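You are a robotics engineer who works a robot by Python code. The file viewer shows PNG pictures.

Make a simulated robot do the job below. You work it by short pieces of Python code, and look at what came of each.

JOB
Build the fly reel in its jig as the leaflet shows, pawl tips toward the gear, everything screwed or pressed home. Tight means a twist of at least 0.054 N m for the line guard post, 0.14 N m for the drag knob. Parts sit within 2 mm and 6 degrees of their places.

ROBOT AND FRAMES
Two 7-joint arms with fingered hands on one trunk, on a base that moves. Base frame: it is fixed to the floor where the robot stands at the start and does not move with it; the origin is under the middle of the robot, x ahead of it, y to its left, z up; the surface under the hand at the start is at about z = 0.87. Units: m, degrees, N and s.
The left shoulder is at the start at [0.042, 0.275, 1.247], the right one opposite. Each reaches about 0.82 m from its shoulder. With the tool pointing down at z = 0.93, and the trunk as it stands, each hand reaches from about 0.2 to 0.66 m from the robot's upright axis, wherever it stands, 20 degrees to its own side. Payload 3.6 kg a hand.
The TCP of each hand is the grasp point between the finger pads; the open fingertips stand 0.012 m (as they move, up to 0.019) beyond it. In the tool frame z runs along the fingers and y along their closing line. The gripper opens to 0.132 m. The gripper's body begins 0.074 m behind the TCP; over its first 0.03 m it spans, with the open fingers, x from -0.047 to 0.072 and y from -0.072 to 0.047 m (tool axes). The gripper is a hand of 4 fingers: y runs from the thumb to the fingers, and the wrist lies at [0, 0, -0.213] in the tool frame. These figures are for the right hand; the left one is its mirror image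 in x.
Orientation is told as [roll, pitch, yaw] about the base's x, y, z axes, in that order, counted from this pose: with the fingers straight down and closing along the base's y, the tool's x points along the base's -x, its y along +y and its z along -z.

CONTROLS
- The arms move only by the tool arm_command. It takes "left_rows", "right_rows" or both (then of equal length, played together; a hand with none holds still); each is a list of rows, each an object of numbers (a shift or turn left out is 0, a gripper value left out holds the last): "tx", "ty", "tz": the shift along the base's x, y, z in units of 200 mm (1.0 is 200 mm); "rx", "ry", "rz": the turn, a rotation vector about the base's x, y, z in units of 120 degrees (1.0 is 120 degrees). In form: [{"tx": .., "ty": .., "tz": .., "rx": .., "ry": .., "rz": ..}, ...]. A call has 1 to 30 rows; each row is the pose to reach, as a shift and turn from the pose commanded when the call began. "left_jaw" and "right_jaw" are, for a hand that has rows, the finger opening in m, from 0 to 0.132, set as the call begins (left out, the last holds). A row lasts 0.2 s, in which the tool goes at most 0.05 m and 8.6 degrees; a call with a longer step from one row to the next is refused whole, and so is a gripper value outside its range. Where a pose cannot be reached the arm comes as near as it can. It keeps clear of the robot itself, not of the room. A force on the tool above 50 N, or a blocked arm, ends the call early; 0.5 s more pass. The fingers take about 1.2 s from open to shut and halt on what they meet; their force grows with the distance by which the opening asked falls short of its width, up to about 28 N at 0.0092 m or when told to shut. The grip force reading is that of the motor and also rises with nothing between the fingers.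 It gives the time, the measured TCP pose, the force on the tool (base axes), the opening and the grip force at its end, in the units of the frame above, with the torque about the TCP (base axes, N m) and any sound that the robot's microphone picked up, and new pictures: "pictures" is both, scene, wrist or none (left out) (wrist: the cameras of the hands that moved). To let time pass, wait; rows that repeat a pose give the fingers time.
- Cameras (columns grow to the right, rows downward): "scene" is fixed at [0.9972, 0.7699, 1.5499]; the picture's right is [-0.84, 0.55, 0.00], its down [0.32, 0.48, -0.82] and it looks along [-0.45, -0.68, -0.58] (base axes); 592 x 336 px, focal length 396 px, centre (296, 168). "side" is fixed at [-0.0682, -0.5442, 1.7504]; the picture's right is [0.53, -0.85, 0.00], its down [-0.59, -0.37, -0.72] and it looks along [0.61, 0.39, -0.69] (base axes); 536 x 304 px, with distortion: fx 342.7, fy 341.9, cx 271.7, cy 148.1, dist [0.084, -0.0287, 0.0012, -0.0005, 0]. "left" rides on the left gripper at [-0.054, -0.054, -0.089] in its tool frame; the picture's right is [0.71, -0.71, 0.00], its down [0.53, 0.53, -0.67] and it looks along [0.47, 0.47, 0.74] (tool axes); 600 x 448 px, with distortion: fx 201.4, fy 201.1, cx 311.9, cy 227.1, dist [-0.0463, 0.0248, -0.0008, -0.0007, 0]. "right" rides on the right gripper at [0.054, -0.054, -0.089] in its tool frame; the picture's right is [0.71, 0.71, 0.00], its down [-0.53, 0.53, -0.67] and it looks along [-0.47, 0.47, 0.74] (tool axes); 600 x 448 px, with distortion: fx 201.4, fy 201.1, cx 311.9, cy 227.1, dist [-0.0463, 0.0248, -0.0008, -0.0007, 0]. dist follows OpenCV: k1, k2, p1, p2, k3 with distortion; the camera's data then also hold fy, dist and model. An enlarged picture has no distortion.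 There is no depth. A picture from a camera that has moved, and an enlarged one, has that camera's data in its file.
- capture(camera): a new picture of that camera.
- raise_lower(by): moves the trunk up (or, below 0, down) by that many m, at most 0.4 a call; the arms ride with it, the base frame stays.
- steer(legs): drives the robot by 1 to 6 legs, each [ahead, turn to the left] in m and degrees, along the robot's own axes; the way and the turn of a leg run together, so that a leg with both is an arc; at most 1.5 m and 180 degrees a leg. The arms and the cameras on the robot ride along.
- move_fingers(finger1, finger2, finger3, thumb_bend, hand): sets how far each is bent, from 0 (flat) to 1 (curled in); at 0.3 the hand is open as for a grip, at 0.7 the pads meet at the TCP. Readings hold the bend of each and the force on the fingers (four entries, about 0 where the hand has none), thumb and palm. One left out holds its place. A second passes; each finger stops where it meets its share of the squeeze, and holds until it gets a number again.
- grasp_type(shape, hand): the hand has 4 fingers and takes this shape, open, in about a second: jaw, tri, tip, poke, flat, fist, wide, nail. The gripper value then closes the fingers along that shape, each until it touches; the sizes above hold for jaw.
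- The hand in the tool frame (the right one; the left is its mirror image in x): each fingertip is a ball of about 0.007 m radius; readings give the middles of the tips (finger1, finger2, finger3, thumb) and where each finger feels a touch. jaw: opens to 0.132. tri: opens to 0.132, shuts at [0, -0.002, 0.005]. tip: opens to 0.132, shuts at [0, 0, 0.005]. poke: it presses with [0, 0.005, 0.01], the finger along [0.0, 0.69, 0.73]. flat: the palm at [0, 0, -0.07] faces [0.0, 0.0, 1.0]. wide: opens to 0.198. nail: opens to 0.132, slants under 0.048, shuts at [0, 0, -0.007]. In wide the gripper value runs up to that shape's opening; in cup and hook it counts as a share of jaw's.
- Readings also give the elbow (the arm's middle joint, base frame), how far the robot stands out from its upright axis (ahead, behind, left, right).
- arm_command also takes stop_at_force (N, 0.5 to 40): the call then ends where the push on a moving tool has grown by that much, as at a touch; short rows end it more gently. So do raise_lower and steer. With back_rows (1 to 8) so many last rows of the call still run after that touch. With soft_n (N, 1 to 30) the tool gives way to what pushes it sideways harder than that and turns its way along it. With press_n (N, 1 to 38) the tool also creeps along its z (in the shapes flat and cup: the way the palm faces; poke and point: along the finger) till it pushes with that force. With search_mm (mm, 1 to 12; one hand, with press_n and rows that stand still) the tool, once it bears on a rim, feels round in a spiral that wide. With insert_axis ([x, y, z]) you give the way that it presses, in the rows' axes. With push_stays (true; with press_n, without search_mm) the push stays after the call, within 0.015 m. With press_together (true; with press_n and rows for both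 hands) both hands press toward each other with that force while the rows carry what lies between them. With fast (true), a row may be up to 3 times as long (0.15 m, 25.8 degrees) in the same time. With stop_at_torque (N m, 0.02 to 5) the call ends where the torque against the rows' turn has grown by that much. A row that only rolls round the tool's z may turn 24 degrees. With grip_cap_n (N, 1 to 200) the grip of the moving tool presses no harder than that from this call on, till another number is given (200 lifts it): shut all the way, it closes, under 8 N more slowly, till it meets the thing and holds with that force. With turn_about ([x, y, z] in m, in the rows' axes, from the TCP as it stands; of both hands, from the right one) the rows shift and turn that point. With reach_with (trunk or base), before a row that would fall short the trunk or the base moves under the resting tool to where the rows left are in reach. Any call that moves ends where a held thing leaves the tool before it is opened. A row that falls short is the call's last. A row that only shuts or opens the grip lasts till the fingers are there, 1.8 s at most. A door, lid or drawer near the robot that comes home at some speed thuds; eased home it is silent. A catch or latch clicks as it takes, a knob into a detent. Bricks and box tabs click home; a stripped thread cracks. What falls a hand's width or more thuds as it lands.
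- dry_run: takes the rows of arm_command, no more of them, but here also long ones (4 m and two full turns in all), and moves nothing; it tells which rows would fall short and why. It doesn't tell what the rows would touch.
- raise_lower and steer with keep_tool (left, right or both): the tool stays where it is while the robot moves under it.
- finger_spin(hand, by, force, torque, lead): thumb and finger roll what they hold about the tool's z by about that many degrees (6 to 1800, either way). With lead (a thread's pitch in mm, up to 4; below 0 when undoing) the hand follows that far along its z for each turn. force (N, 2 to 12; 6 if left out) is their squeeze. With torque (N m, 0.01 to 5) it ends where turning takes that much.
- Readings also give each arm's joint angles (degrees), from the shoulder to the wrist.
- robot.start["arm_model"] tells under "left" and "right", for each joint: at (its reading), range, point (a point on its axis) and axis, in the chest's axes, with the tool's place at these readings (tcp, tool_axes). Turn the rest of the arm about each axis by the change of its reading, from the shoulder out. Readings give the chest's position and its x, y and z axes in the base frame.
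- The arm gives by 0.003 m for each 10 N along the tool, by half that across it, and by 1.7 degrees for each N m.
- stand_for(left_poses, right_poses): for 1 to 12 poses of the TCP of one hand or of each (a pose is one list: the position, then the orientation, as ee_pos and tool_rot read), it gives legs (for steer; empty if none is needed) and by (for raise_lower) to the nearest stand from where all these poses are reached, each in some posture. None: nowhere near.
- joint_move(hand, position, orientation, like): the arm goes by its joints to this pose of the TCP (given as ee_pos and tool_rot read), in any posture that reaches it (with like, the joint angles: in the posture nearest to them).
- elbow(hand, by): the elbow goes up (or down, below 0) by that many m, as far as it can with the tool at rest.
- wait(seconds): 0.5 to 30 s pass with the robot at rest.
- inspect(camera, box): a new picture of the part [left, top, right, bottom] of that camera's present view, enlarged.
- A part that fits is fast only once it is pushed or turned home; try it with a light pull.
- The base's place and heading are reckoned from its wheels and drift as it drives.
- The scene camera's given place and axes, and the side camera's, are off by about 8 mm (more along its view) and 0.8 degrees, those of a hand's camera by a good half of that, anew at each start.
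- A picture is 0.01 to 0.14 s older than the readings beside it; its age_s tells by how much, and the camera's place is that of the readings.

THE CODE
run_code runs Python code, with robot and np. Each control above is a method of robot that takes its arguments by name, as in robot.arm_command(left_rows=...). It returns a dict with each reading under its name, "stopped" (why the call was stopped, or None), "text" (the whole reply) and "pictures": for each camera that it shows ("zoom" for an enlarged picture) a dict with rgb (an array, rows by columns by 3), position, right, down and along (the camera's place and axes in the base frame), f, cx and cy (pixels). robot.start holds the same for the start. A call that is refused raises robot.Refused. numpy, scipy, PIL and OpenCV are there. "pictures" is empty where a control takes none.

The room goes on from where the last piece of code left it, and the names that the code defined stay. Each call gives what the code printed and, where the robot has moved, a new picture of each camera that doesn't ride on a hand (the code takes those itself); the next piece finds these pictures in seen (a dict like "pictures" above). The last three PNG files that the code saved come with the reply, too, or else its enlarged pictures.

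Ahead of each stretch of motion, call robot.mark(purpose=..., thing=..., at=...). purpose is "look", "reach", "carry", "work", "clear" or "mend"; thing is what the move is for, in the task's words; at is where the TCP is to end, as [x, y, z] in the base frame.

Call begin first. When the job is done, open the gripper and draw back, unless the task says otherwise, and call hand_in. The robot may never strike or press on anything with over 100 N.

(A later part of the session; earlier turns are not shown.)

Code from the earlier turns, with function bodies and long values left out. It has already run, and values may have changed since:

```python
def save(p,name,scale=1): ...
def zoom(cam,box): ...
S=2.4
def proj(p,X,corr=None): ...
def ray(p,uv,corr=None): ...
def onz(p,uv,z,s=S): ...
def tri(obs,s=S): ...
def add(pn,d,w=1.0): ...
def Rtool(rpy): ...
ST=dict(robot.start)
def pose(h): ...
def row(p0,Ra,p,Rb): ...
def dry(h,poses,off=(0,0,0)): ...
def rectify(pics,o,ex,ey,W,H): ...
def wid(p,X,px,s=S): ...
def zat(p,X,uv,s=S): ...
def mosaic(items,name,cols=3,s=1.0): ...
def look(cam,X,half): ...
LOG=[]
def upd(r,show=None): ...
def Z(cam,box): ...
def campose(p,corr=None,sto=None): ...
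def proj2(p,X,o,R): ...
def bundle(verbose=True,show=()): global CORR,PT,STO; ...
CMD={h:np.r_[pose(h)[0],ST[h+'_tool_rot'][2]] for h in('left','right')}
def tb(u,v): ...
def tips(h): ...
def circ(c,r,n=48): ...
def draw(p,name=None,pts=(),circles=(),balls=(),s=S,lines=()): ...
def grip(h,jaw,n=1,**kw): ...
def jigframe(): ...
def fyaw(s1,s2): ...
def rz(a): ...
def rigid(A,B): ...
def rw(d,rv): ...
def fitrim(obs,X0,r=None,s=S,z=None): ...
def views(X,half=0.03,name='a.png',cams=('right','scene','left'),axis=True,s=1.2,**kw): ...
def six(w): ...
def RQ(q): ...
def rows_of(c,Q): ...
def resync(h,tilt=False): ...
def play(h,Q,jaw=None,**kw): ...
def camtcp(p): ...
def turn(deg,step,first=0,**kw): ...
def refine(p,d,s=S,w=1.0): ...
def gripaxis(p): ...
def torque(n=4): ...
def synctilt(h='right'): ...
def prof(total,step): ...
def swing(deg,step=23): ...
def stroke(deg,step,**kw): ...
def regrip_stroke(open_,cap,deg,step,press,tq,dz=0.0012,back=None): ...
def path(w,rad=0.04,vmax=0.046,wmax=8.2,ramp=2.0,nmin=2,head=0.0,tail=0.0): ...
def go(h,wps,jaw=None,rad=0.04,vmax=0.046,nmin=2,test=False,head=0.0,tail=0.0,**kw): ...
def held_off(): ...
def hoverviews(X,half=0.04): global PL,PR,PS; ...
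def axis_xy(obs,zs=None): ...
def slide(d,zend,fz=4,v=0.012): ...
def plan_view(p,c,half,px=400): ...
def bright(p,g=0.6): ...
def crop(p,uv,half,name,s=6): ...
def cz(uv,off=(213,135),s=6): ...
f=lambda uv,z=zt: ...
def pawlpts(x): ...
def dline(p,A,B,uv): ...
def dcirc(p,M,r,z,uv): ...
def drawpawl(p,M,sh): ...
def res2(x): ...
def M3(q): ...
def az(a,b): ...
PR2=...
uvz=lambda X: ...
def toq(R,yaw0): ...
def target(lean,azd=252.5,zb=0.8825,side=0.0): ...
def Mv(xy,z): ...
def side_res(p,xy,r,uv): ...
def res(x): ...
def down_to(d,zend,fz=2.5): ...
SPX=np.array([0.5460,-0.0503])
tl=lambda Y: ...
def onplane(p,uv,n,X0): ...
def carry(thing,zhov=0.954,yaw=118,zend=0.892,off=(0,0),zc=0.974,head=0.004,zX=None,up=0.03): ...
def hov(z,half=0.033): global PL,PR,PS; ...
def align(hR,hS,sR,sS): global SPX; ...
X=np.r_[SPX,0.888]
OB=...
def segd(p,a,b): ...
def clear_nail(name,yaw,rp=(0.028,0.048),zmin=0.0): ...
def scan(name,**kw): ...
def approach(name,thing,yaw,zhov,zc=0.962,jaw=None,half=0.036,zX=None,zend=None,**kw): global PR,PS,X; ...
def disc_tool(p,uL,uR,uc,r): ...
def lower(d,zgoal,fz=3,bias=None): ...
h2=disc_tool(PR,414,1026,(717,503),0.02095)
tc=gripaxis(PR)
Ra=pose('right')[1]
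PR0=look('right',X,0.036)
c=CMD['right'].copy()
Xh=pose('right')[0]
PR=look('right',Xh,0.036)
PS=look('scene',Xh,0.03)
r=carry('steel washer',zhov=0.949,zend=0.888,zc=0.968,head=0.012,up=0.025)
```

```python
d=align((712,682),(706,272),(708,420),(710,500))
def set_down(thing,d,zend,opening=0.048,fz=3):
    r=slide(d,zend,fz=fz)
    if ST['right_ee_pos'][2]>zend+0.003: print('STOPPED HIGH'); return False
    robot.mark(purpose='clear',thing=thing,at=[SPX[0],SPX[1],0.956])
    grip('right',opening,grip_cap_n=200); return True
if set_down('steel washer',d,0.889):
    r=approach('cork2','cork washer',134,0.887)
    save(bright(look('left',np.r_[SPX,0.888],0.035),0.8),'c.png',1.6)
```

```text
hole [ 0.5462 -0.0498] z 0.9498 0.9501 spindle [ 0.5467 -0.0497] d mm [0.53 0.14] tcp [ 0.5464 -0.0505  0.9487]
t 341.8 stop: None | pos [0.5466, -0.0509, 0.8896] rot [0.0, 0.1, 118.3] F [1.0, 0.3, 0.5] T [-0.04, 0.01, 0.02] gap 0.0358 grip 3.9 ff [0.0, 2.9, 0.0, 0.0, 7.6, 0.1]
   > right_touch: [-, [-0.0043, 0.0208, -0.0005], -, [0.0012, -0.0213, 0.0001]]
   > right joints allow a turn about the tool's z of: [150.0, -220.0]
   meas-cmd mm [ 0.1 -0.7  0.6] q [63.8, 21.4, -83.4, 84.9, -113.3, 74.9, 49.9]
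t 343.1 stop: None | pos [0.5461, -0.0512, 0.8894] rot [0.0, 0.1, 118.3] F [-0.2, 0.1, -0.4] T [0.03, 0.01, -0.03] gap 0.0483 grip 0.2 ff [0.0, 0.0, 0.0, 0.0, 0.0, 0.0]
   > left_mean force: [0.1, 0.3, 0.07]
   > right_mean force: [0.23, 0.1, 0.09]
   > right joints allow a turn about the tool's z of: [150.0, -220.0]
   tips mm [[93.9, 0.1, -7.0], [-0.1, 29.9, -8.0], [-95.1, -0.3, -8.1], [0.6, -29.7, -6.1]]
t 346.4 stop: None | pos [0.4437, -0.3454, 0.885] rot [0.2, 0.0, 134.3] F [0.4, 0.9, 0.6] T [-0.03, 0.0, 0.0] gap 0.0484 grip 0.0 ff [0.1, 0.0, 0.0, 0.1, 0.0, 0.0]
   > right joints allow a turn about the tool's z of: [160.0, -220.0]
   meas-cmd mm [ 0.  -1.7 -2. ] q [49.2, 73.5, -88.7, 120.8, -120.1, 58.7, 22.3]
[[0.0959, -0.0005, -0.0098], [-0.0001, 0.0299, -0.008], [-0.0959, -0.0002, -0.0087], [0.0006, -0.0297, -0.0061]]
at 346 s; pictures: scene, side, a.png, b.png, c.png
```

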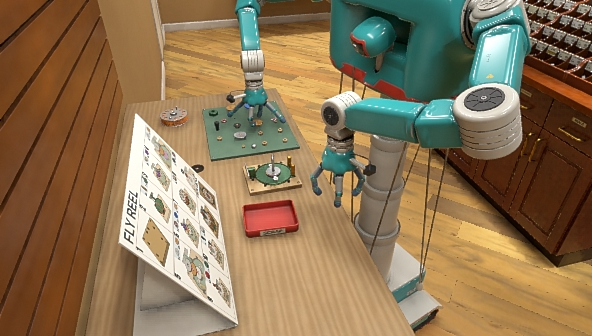

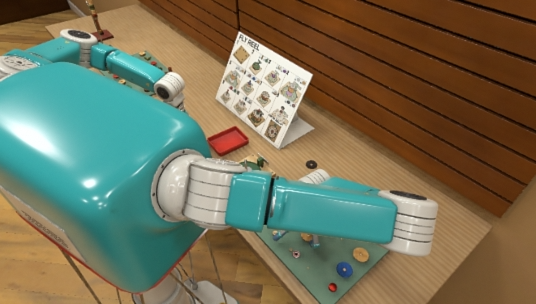

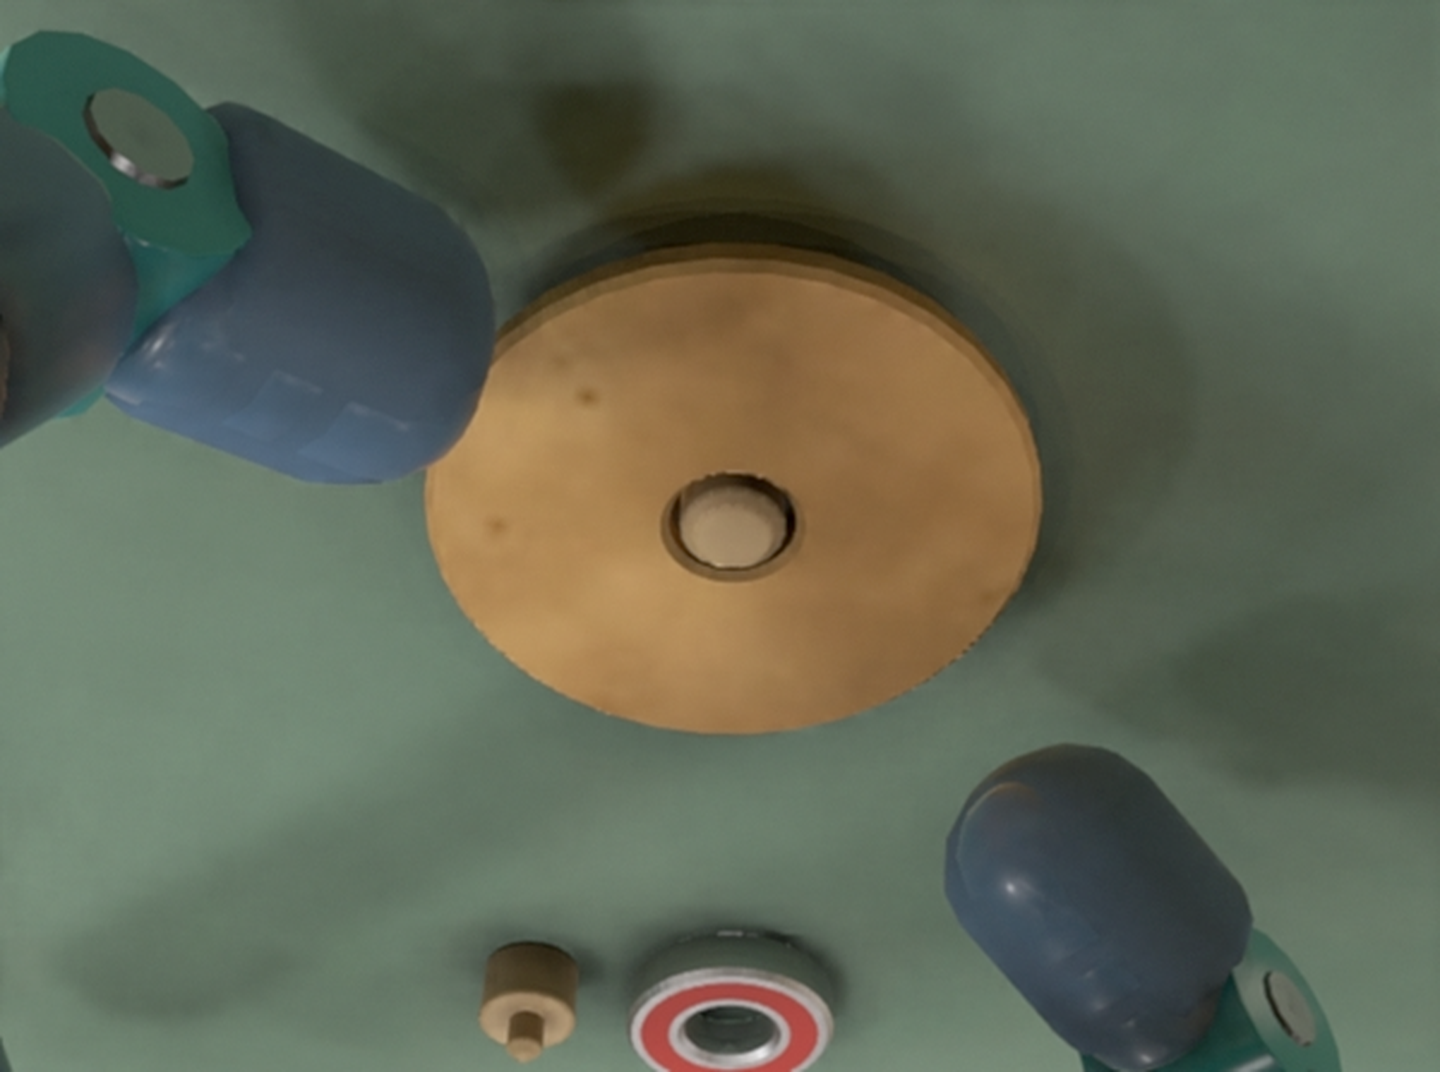

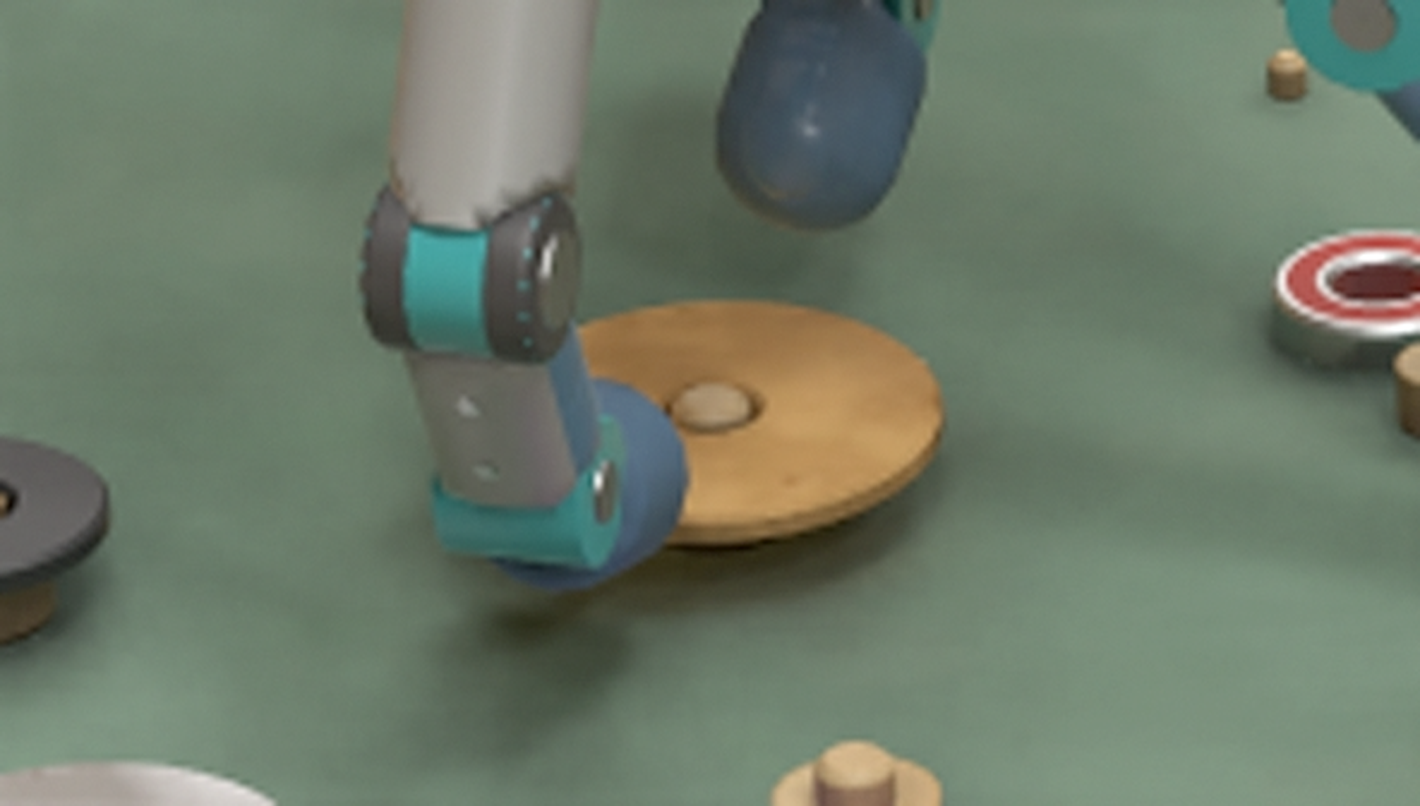

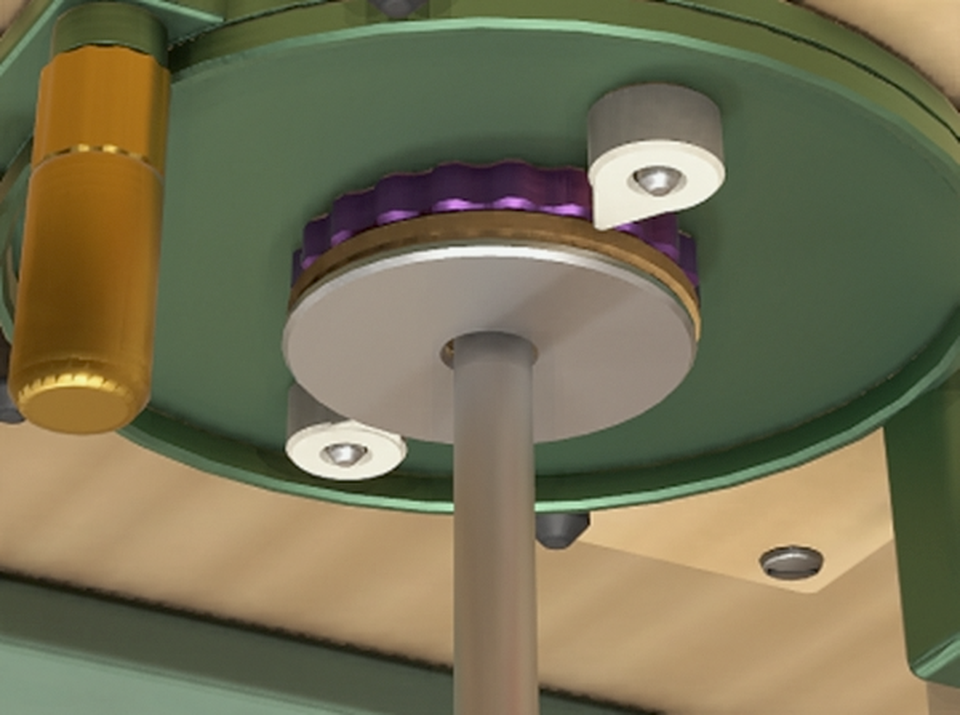

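```python
def pick_nail(thing,uL,uR,uc,rad,thick,ztop,cap=4,under=0.0004):
    global PR0
    h2=disc_tool(PR,uL,uR,uc,rad); h1=onz(PR,uc,ztop); tc=gripaxis(PR); h=(h1+h2)/2
    print('disc',h2,'plane',h1,'tcp',tc)
    p0=pose('right')[0]; dz=(h[2]-thick-under)-tc[2]; goal=p0+np.r_[h[:2]-tc[:2],dz]
    goal[2]=0.6*goal[2]+0.4*(ztop-thick-under-0.0003); print('goal',goal)
    r=lower(h[:2]-tc[:2],goal[2]+0.0003,bias=(ST['right_ee_pos'][2]-CMD['right'][2])*0.8-0.0006)
    e=goal-pose('right')[0]; print('err mm',(e*1000).round(1))
    if r['stopped']: return False
    if abs(e[2])>0.0009 or np.linalg.norm(e[:2])>0.0016:
        c=CMD['right'].copy(); c[:3]+=e*[0.7,0.7,0.8]; r=play('right',np.array([c,c])); print('err mm',((goal-pose('right')[0])*1000).round(1))
    r=grip('right',0.0,grip_cap_n=cap)
    PR0=look('right',X,0.036); save(bright(PR0,0.8),'d.png',1.4)
    ff=r['right_finger forces']; return ff[1]>1.5 and ff[4]>1.5 and r['right_finger_gap']>2*rad-0.008
def carry_w(thing,zend,zhov=0.949):
    return carry(thing,zhov=zhov,zend=zend,zc=0.968,head=0.004,up=0.04)
if pick_nail('cork washer',425,1042,(732,527),0.02095,0.0025,0.8805):
    r=carry_w('cork washer',0.889)
```

```text
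disc [ 0.444  -0.3445  0.8806] plane [ 0.4439 -0.3445  0.8805] tcp [ 0.4438 -0.346   0.8852]
goal [ 0.4438 -0.344   0.8774]
t 347.4 stop: None | pos [0.4451, -0.3437, 0.8778] rot [0.3, 0.0, 134.3] F [-0.8, 1.5, 0.7] T [-0.03, -0.01, -0.03] gap 0.0484 grip 0.2 ff [0.0, 0.0, 0.0, 0.0, 0.0, 0.0]
   > right joints allow a turn about the tool's z of: [210.0, -230.0]
   meas-cmd mm [ 1.3 -1.  -1.2] q [48.5, 72.5, -88.8, 119.7, -121.0, 58.4, 22.5]
err mm [-1.3 -0.3 -0.4]
t 349.1 stop: None | pos [0.4453, -0.3436, 0.8782] rot [0.3, 0.0, 134.3] F [-1.3, 0.4, 2.6] T [-0.01, 0.02, 0.02] gap 0.0367 grip 4.5 ff [0.0, 4.8, 0.0, 0.0, 4.0, 0.0]
   > left_mean force: [0.0, 0.02, -0.09]
   > right_mean force: [-0.07, 0.04, 0.94]
   > right_touch: [-, [-0.0023, 0.0212, -0.0009], -, [0.0029, -0.0215, -0.0013]]
   > right joints allow a turn about the tool's z of: [210.0, -230.0]
   tips mm [[87.1, 0.8, -1.4], [0.1, 25.8, -7.1], [-85.9, -0.4, -1.3], [0.4, -24.3, -6.4]]
t 351.3 stop: stopped in row 9 (right hand): the held thing left the tool; the commanded pose is now the measured one | pos [0.5023, -0.1752, 0.9633] rot [0.3, 0.2, 124.1] F [0.9, -0.5, 0.4] T [0.01, 0.01, 0.01] gap 0.0239 grip 0.0 ff [0.0, 0.1, 0.0, 0.0, 0.0, 0.1]
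   > right joints allow a turn about the tool's z of: [140.0, -220.0]
   > stopped in row 9 (right hand): the held thing left the tool; the commanded pose is now the measured one
   meas-cmd mm [0. 0. 0.] q [64.1, 48.3, -81.0, 115.8, -109.6, 78.5, 47.7]
[[0.0967, -0.0006, -0.0087], [-0.0001, 0.0182, -0.0064], [-0.0952, 0.0, -0.0088], [0.0009, -0.0187, -0.0072]]
at 351 s; pictures: scene, side, d.png
```

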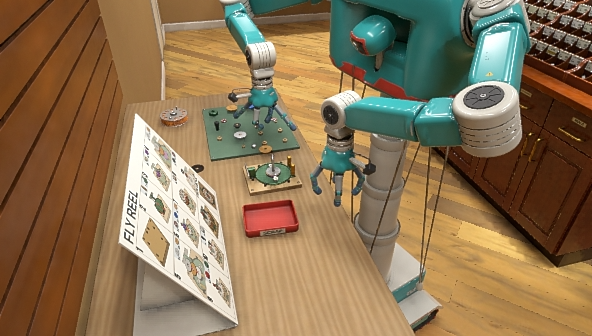

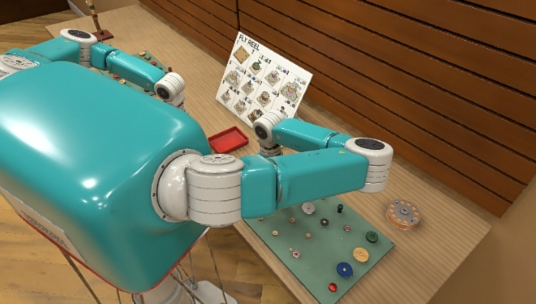

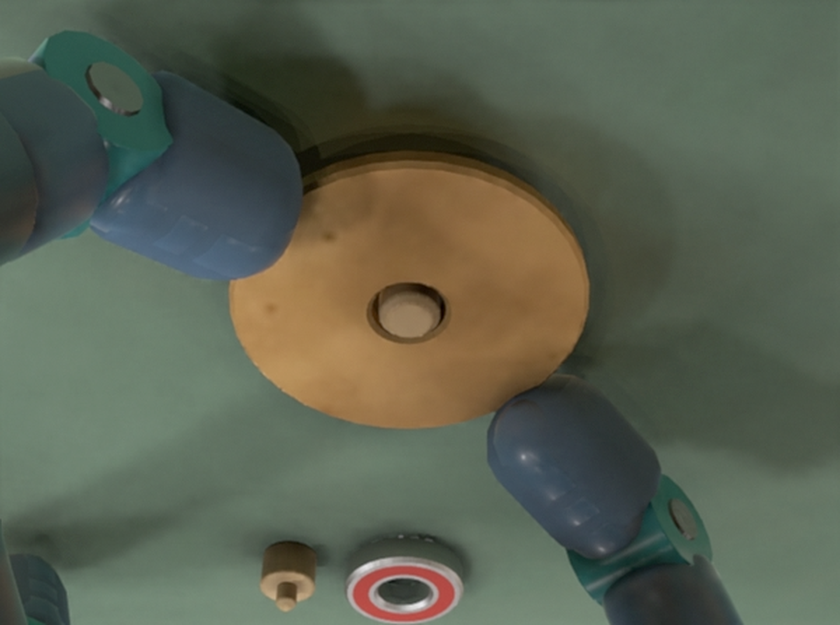

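```python
print(LOG[-1][-600:])
Xf=np.array([0.50,-0.185,0.873])
PR=look('right',Xf,0.06); PS=look('scene',Xf,0.05); PL=look('left',Xf,0.05)
save(bright(PR,0.8),'a.png',S); save(bright(PS,0.8),'b.png',S); save(bright(PL,0.8),'c.png',1.6)
```

```text
0.0182, -0.0064], [-0.0952, 0.0, -0.0088], [0.0009, -0.0187, -0.0072]]
right_joint angles: [64.1, 48.3, -81.0, 115.8, -109.6, 78.5, 47.7]
right_elbow: [0.4354, -0.4459, 1.2486]
right joints allow a turn about the tool's z of: [140.0, -220.0]
trunk travel left (down, up): [-0.586, 0.09]
robot x, y, heading: [0.1386, 0.0019, -0.1]
stands out: [0.466, 0.259, 0.519, 0.511]
chest position: [0.1424, -0.0024, 1.307]
chest axes: [[1.0, -0.002, -0.0021], [0.002, 1.0, 0.0007], [0.0021, -0.0007, 1.0]]
stopped in row 9 (right hand): the held thing left the tool; the commanded pose is now the measured one
at 352 s; pictures: a.png, b.png, c.png
```

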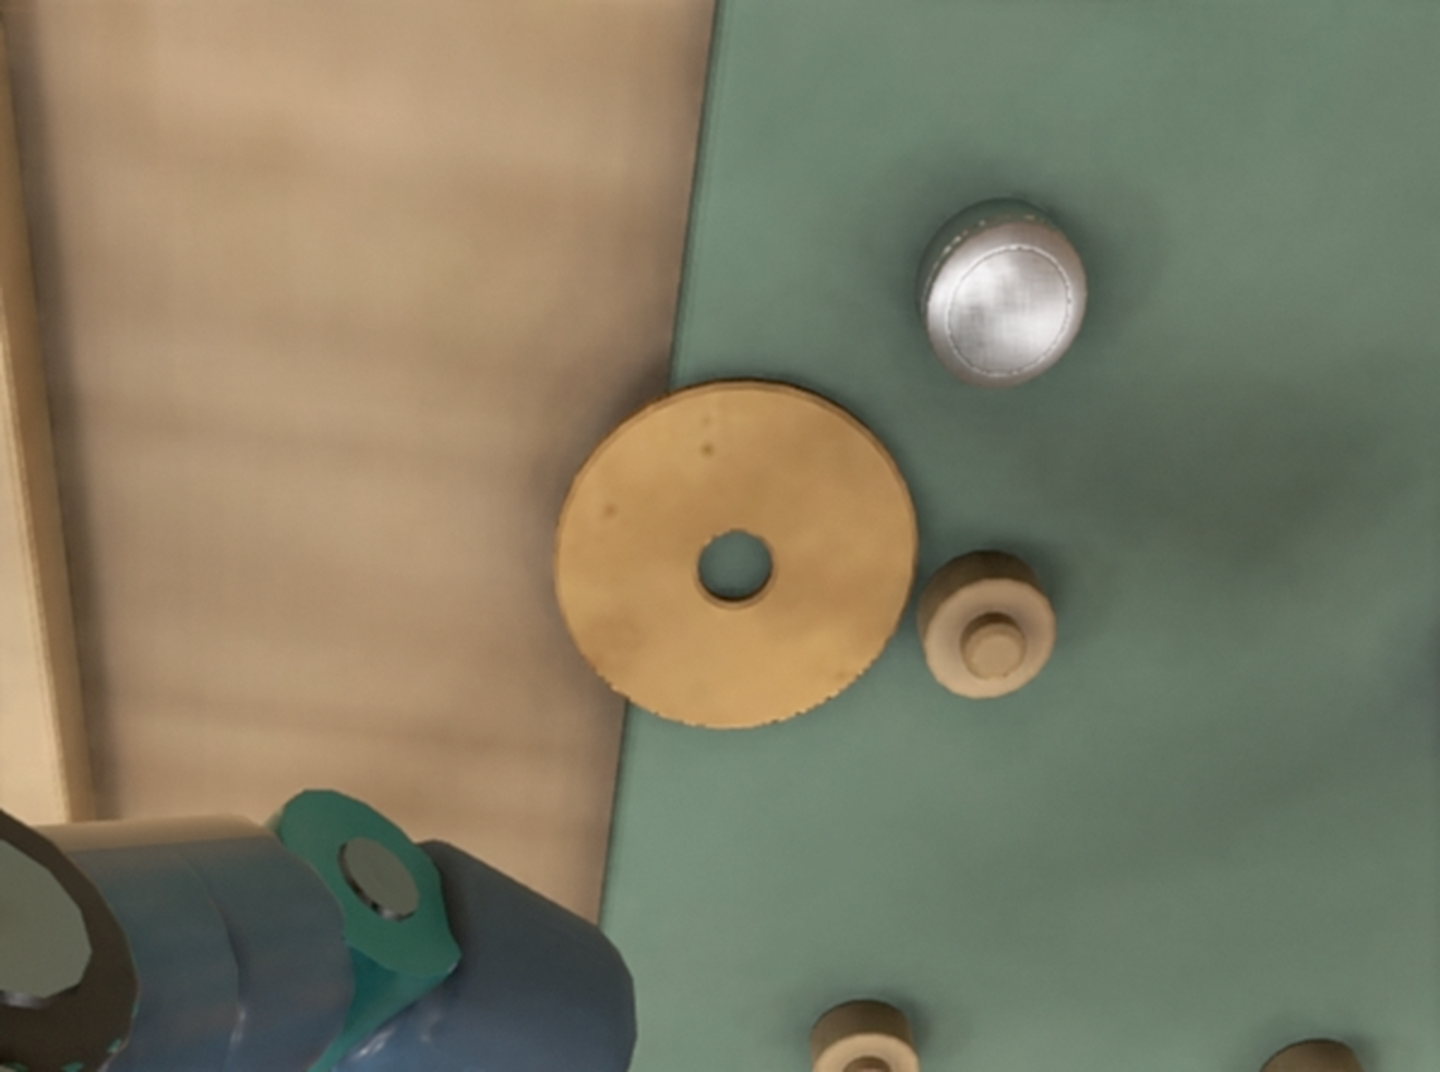

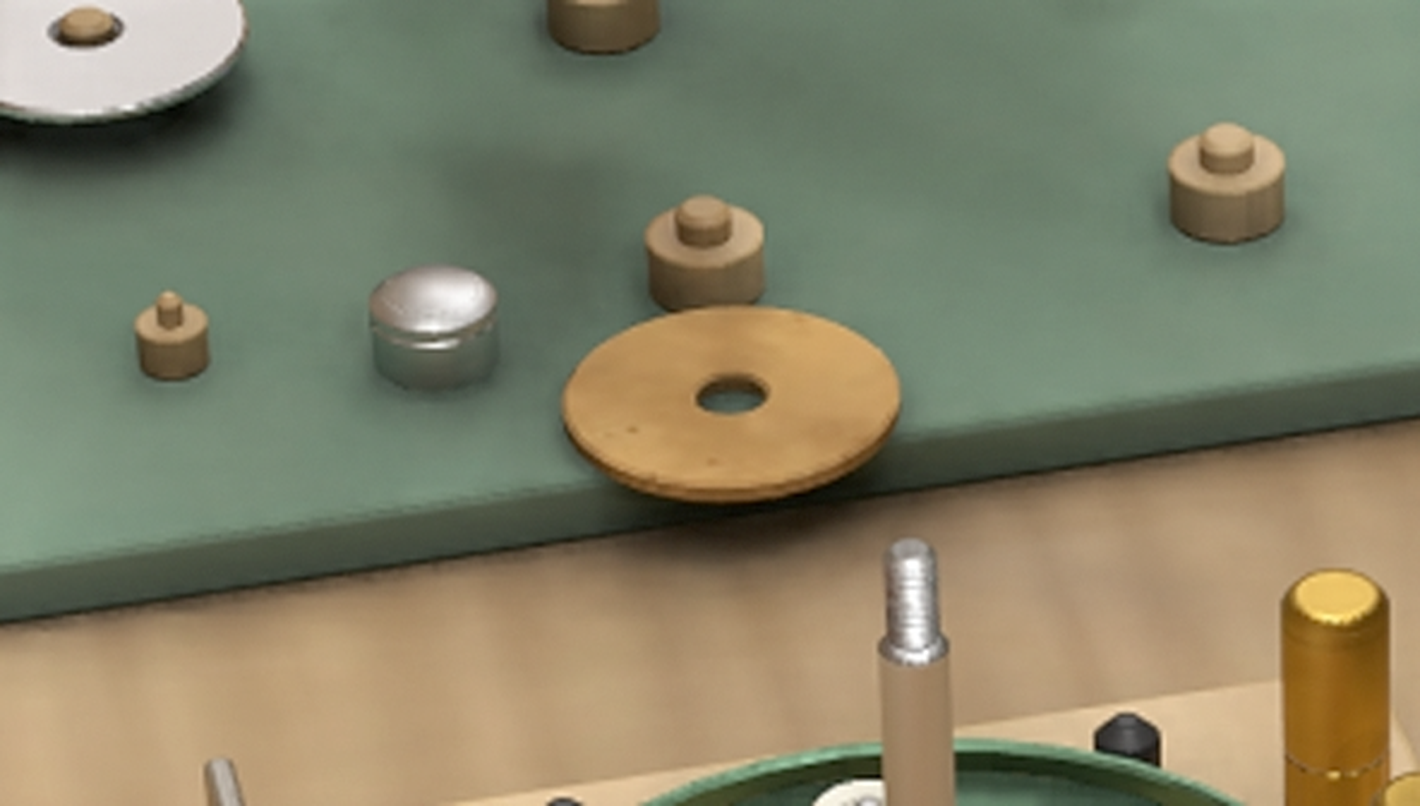

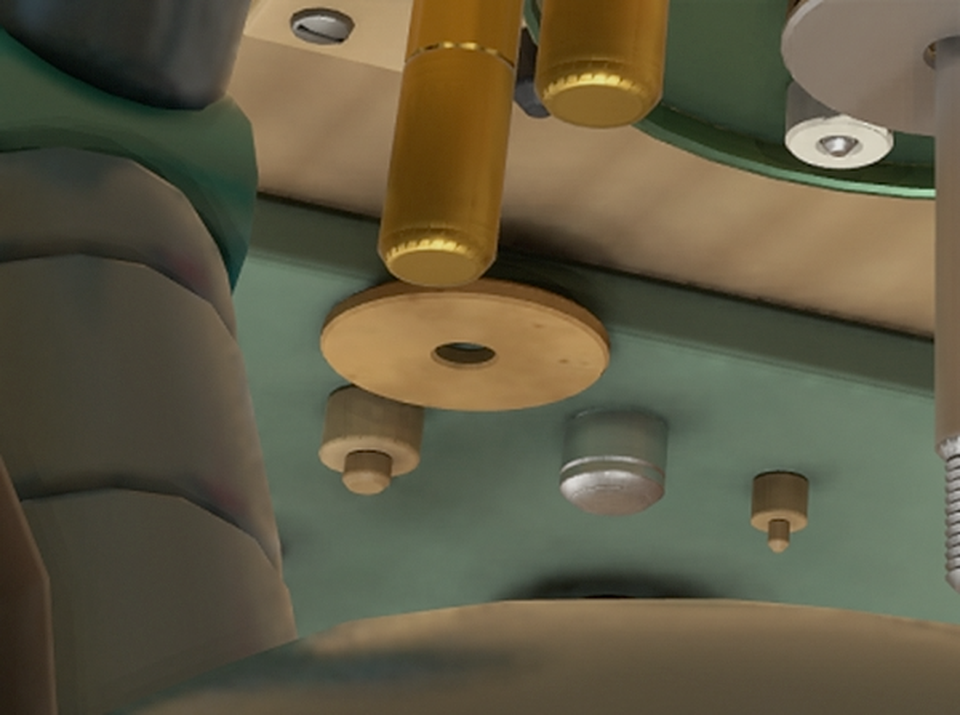

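```python
CK=tri([(PR,(735,570)),(PS,(732,394))]); print(CK,onz(PR,(735,570),0.8726),onz(PS,(732,394),0.8726))
del OB['cork2'],OB['steel1']; OB['pg6']=(0.4437,-0.3437,8,0.8815); OB['pg7']=(0.4198,-0.1933,8,0.8815)
PT['corkF']=np.r_[onz(PS,(732,394),0.8726)[:2],0.8726]; OB['corkF']=(*PT['corkF'][:2],21,0.8726)
for k in ('cork3','steel2'): scan(k,zmin=0.874)
X=PT['cork3'].copy(); robot.mark(purpose='reach',thing='cork washer',at=[X[0],X[1],0.877])
r=go('right',[[X[0]+0.002,X[1]+0.02,0.945,120],[X[0],X[1],0.905,120],[X[0],X[1],0.887,120]],rad=0.02,tail=0.003,jaw=0.048,grip_cap_n=200)
print(r['right_fingertips'])
PR=look('right',X,0.036); PS=look('scene',X,0.03)
save(bright(PR,0.8),'a.png',S); save(bright(PS,0.8),'b.png',1.6)
```

```text
[ 0.4961 -0.1866  0.8722] [ 0.4963 -0.1866  0.8726] [ 0.4965 -0.1859  0.8726]
cork3 30:7 36:-2 42:-12 48:-16 54:-6 60:-6 66:-8 72:-9 78:-9 84:-6 90:-3 96:1 102:4 108:8 114:12 120:17 126:15 132:8 138:1 144:-6 150:-13 156:-19 162:-24 168:-20 174:-23 180:-18 186:-11 192:-3 198:4 204:11
steel2 30:-12 36:-2 42:8 48:9 54:2 60:-5 66:-11 72:-15 78:-12 84:-6 90:-8 96:-16 102:-8 108:-2 114:-12 120:-12 126:-2 132:8 138:10 144:5 150:0 156:-6 162:-10 168:-8 174:-2 180:5 186:9 192:9 198:-1 204:-11
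t 355.1 stop: None | pos [0.4678, -0.4929, 0.8888] rot [0.2, 0.3, 120.2] F [-0.2, -0.3, 1.1] T [-0.01, 0.01, 0.01] gap 0.049 grip 0.1 ff [0.0, 0.0, 0.0, 0.0, 0.0, 0.1]
   > right joints allow a turn about the tool's z of: [170.0, -170.0]
   meas-cmd mm [0.2 0.9 1.8] q [44.5, 85.6, -85.8, 103.3, -101.2, 47.3, 2.0]
[[0.0967, -0.0006, -0.0087], [-0.0004, 0.0314, -0.0068], [-0.0959, -0.0001, -0.0091], [0.0002, -0.0316, -0.0065]]
at 355 s; pictures: scene, side, a.png, b.png
```

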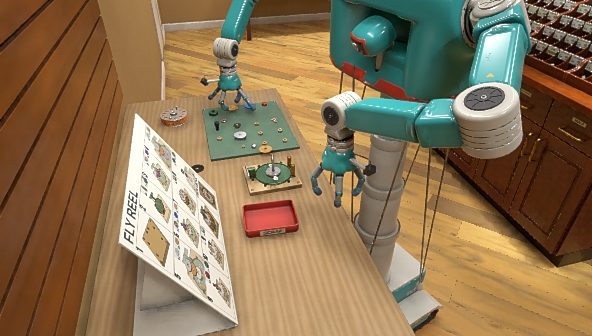

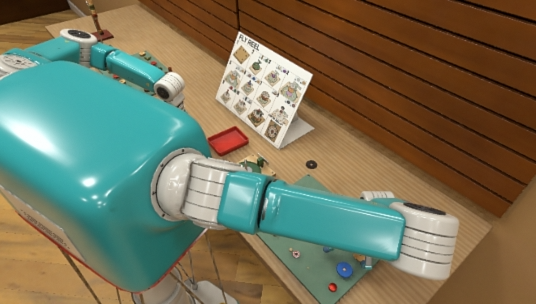

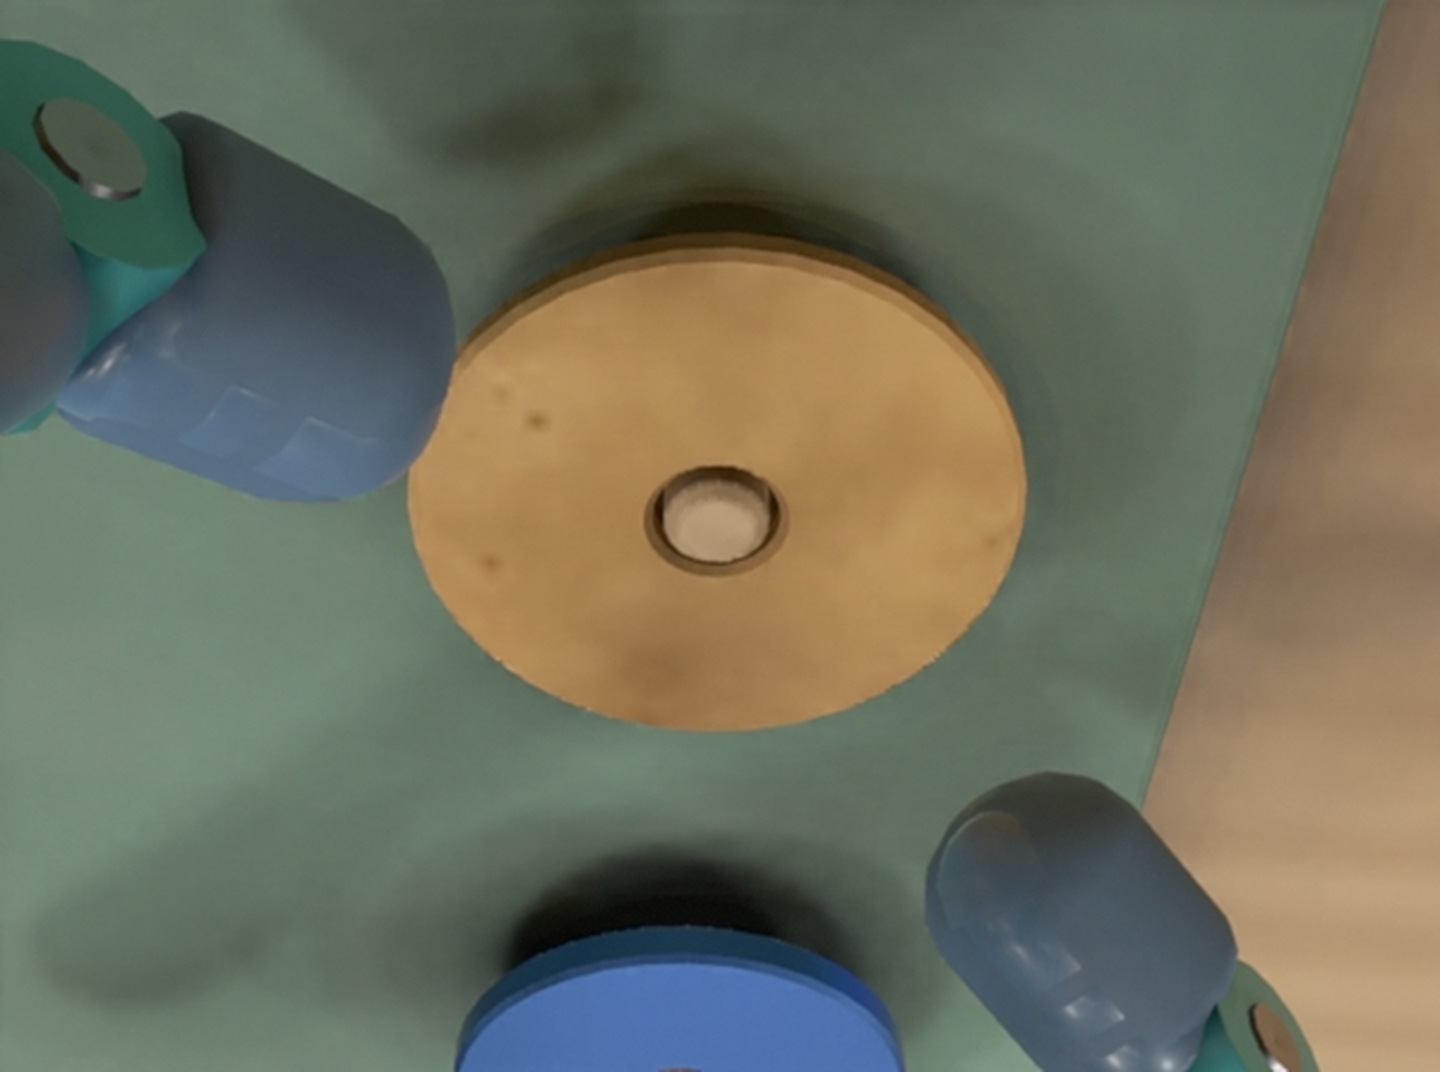

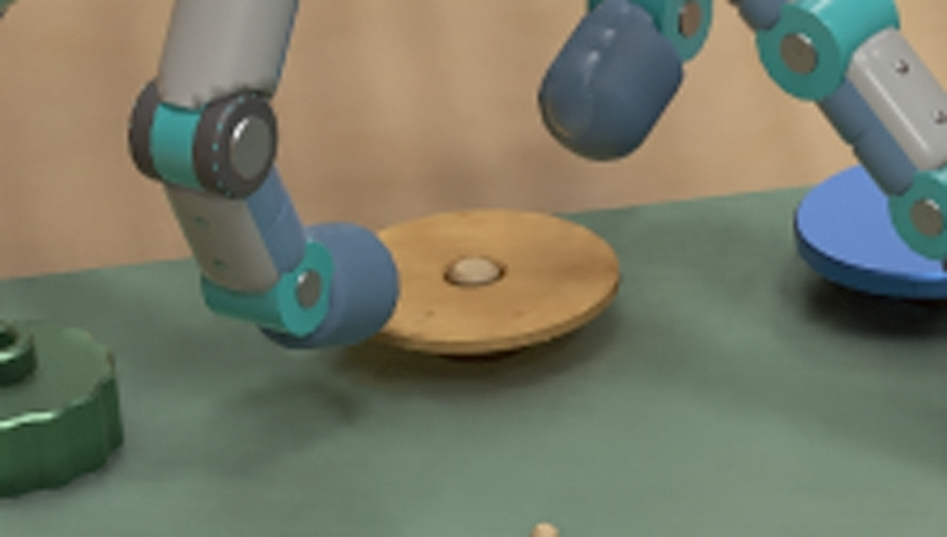

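```python
def test_lift(dz=0.003,hold=1.5):
    global PR1,PR2
    c=CMD['right'].copy(); r=play('right',np.array([c+[0,0,dz*0.6,0,0,0],c+[0,0,dz,0,0,0]])); print(r['right_fingertips'])
    Xh=pose('right')[0]; PR1=look('right',Xh,0.036)
    r=upd(robot.wait(seconds=hold),'right'); print(r['right_fingertips'])
    PR2=Z('right',PR1['box']) if 'box' in PR1 else look('right',Xh,0.036)
    mosaic([draw(bright(p,0.8),s=1.4) for p in (PR0,PR1,PR2,look('scene',Xh,0.03))],'b.png',2)
if pick_nail('cork washer',408,1027,(717,520),0.02095,0.0025,0.8805,cap=5,under=0.0015):
    robot.mark(purpose='carry',thing='cork washer',at=[SPX[0],SPX[1],0.889])
    test_lift(0.004)
```

```text
disc [ 0.4685 -0.4939  0.8806] plane [ 0.4684 -0.4939  0.8805] tcp [ 0.4679 -0.4943  0.8876]
goal [ 0.4684 -0.4925  0.8771]
t 356.3 stop: None | pos [0.468, -0.4925, 0.8789] rot [0.2, 0.3, 120.2] F [-0.6, -0.2, -0.2] T [-0.03, -0.01, 0.01] gap 0.049 grip 0.1 ff [0.1, 0.0, 0.0, 0.0, 0.1, 0.1]
   > right joints allow a turn about the tool's z of: [170.0, -170.0]
   meas-cmd mm [-0.3  0.6  2. ] q [43.8, 84.1, -86.0, 101.9, -101.8, 46.6, 2.1]
err mm [ 0.4 -0.  -1.8]
t 356.7 stop: None | pos [0.4699, -0.4939, 0.8768] rot [0.2, 0.3, 120.2] F [0.4, 1.0, 0.0] T [-0.03, 0.05, 0.0] gap 0.049 grip 0.0 ff [0.0, 0.1, 0.1, 0.1, 0.0, 0.0]
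   > right joints allow a turn about the tool's z of: [170.0, -170.0]
   meas-cmd mm [ 1.3 -0.7  1.4] q [43.7, 83.9, -86.0, 101.5, -101.8, 46.5, 1.9]
err mm [-1.5  1.4  0.3]
t 357.8 stop: None | pos [0.4697, -0.494, 0.8773] rot [0.2, 0.3, 120.2] F [-0.2, -0.2, 0.8] T [-0.02, -0.02, 0.0] gap 0.0377 grip 5.0 ff [0.0, 4.7, 0.0, 0.0, 3.8, 0.1]
   > left_mean force: [-0.23, 0.02, -0.09]
   > right_mean force: [0.03, -0.25, 0.54]
   > right_touch: [-, [0.0011, 0.0208, -0.0025], -, [-0.0009, -0.0188, -0.0038]]
   > right joints allow a turn about the tool's z of: [170.0, -170.0]
   tips mm [[94.5, -0.1, -7.5], [0.2, 24.9, -6.7], [-93.5, 0.1, -7.8], [-0.4, -24.8, -7.2]]
t 358.7 stop: None | pos [0.4703, -0.4932, 0.8802] rot [0.2, 0.3, 120.2] F [-0.3, -1.2, -0.1] T [0.03, 0.06, -0.05] gap 0.0365 grip 5.3 ff [0.0, 6.0, 0.0, 0.0, 5.4, 0.0]
   > right_touch: [-, [0.0013, 0.0209, -0.0033], -, [-0.001, -0.0205, -0.0035]]
   > right joints allow a turn about the tool's z of: [170.0, -170.0]
   meas-cmd mm [ 1.7 -0.   0.8] q [43.9, 84.3, -85.9, 102.1, -101.7, 46.9, 2.1]
[[0.0828, 0.0, 0.0011], [0.0002, 0.0249, -0.0067], [-0.0847, -0.0002, -0.0006], [-0.0004, -0.0248, -0.0072]]
t 360.2 stop: None | pos [0.4705, -0.4932, 0.8803] rot [0.2, 0.3, 120.2] F [-1.0, -0.5, 0.7] T [-0.01, 0.05, 0.01] gap 0.0367 grip 5.2 ff [0.1, 6.1, 0.0, 0.0, 5.1, 0.0]
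   > left_mean force: [0.17, -0.05, 0.03]
   > right_mean force: [-0.73, -0.81, 0.54]
   > right_touch: [-, [0.0011, 0.021, -0.0028], -, [-0.0007, -0.0212, -0.0031]]
[[0.0792, -0.0002, 0.0014], [0.0002, 0.0249, -0.0067], [-0.0798, 0.0, 0.0031], [-0.0004, -0.0248, -0.0072]]
at 360 s; pictures: scene, side, d.png, b.png
```

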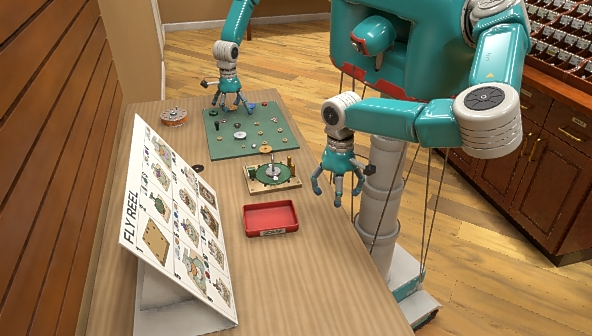

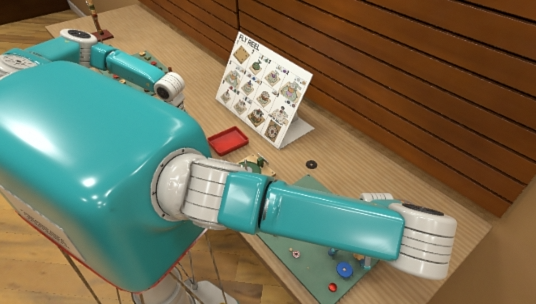

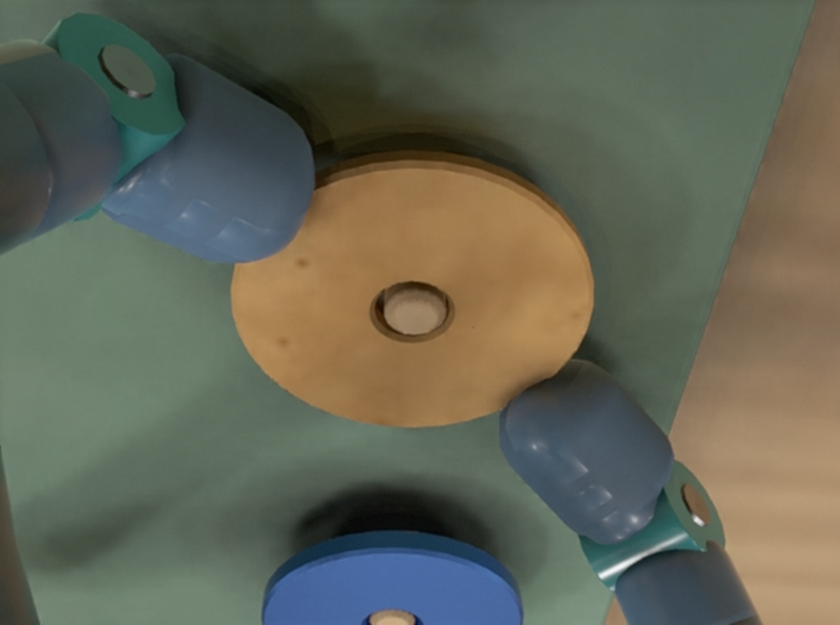

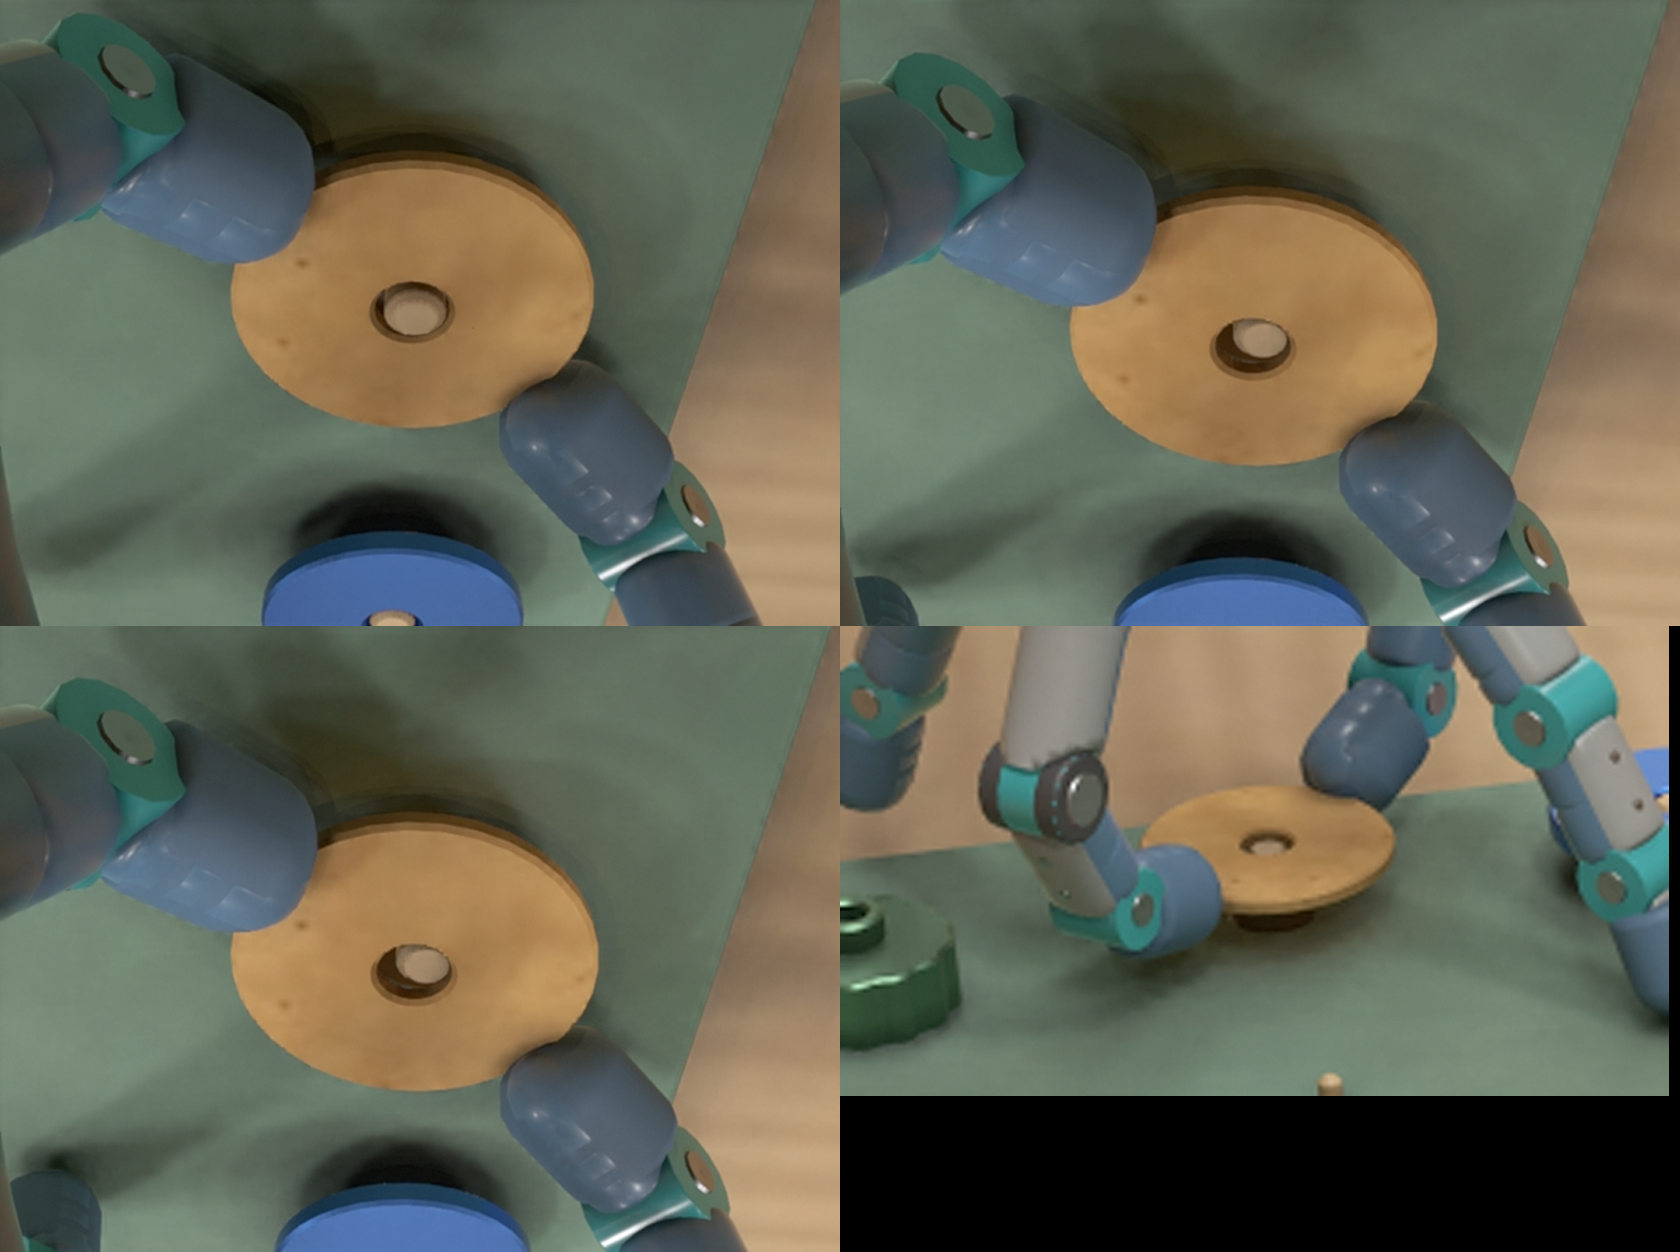

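```python
r=carry('cork washer',zhov=0.948,zend=0.889,zc=0.965,head=0.005,up=0.035)
```

```text
t 364.0 stop: None | pos [0.5475, -0.0503, 0.948] rot [0.0, 0.2, 118.1] F [-0.1, 0.3, -0.6] T [-0.01, 0.0, 0.01] gap 0.0344 grip 4.6 ff [0.0, 4.4, 0.0, 0.0, 4.4, 0.0]
   > right_touch: [-, [-0.0029, 0.0211, 0.0003], -, [-0.0024, -0.0204, -0.0006]]
   > right joints allow a turn about the tool's z of: [150.0, -220.0]
   meas-cmd mm [1.5 0.  0. ] q [68.8, 24.7, -80.4, 91.5, -108.4, 80.0, 52.6]
[[0.079, 0.0001, 0.0024], [0.0002, 0.0242, -0.0067], [-0.0787, 0.0003, 0.0026], [0.0004, -0.024, -0.0062]]
at 364 s; pictures: scene, side, a.png, b.png, c.png
```

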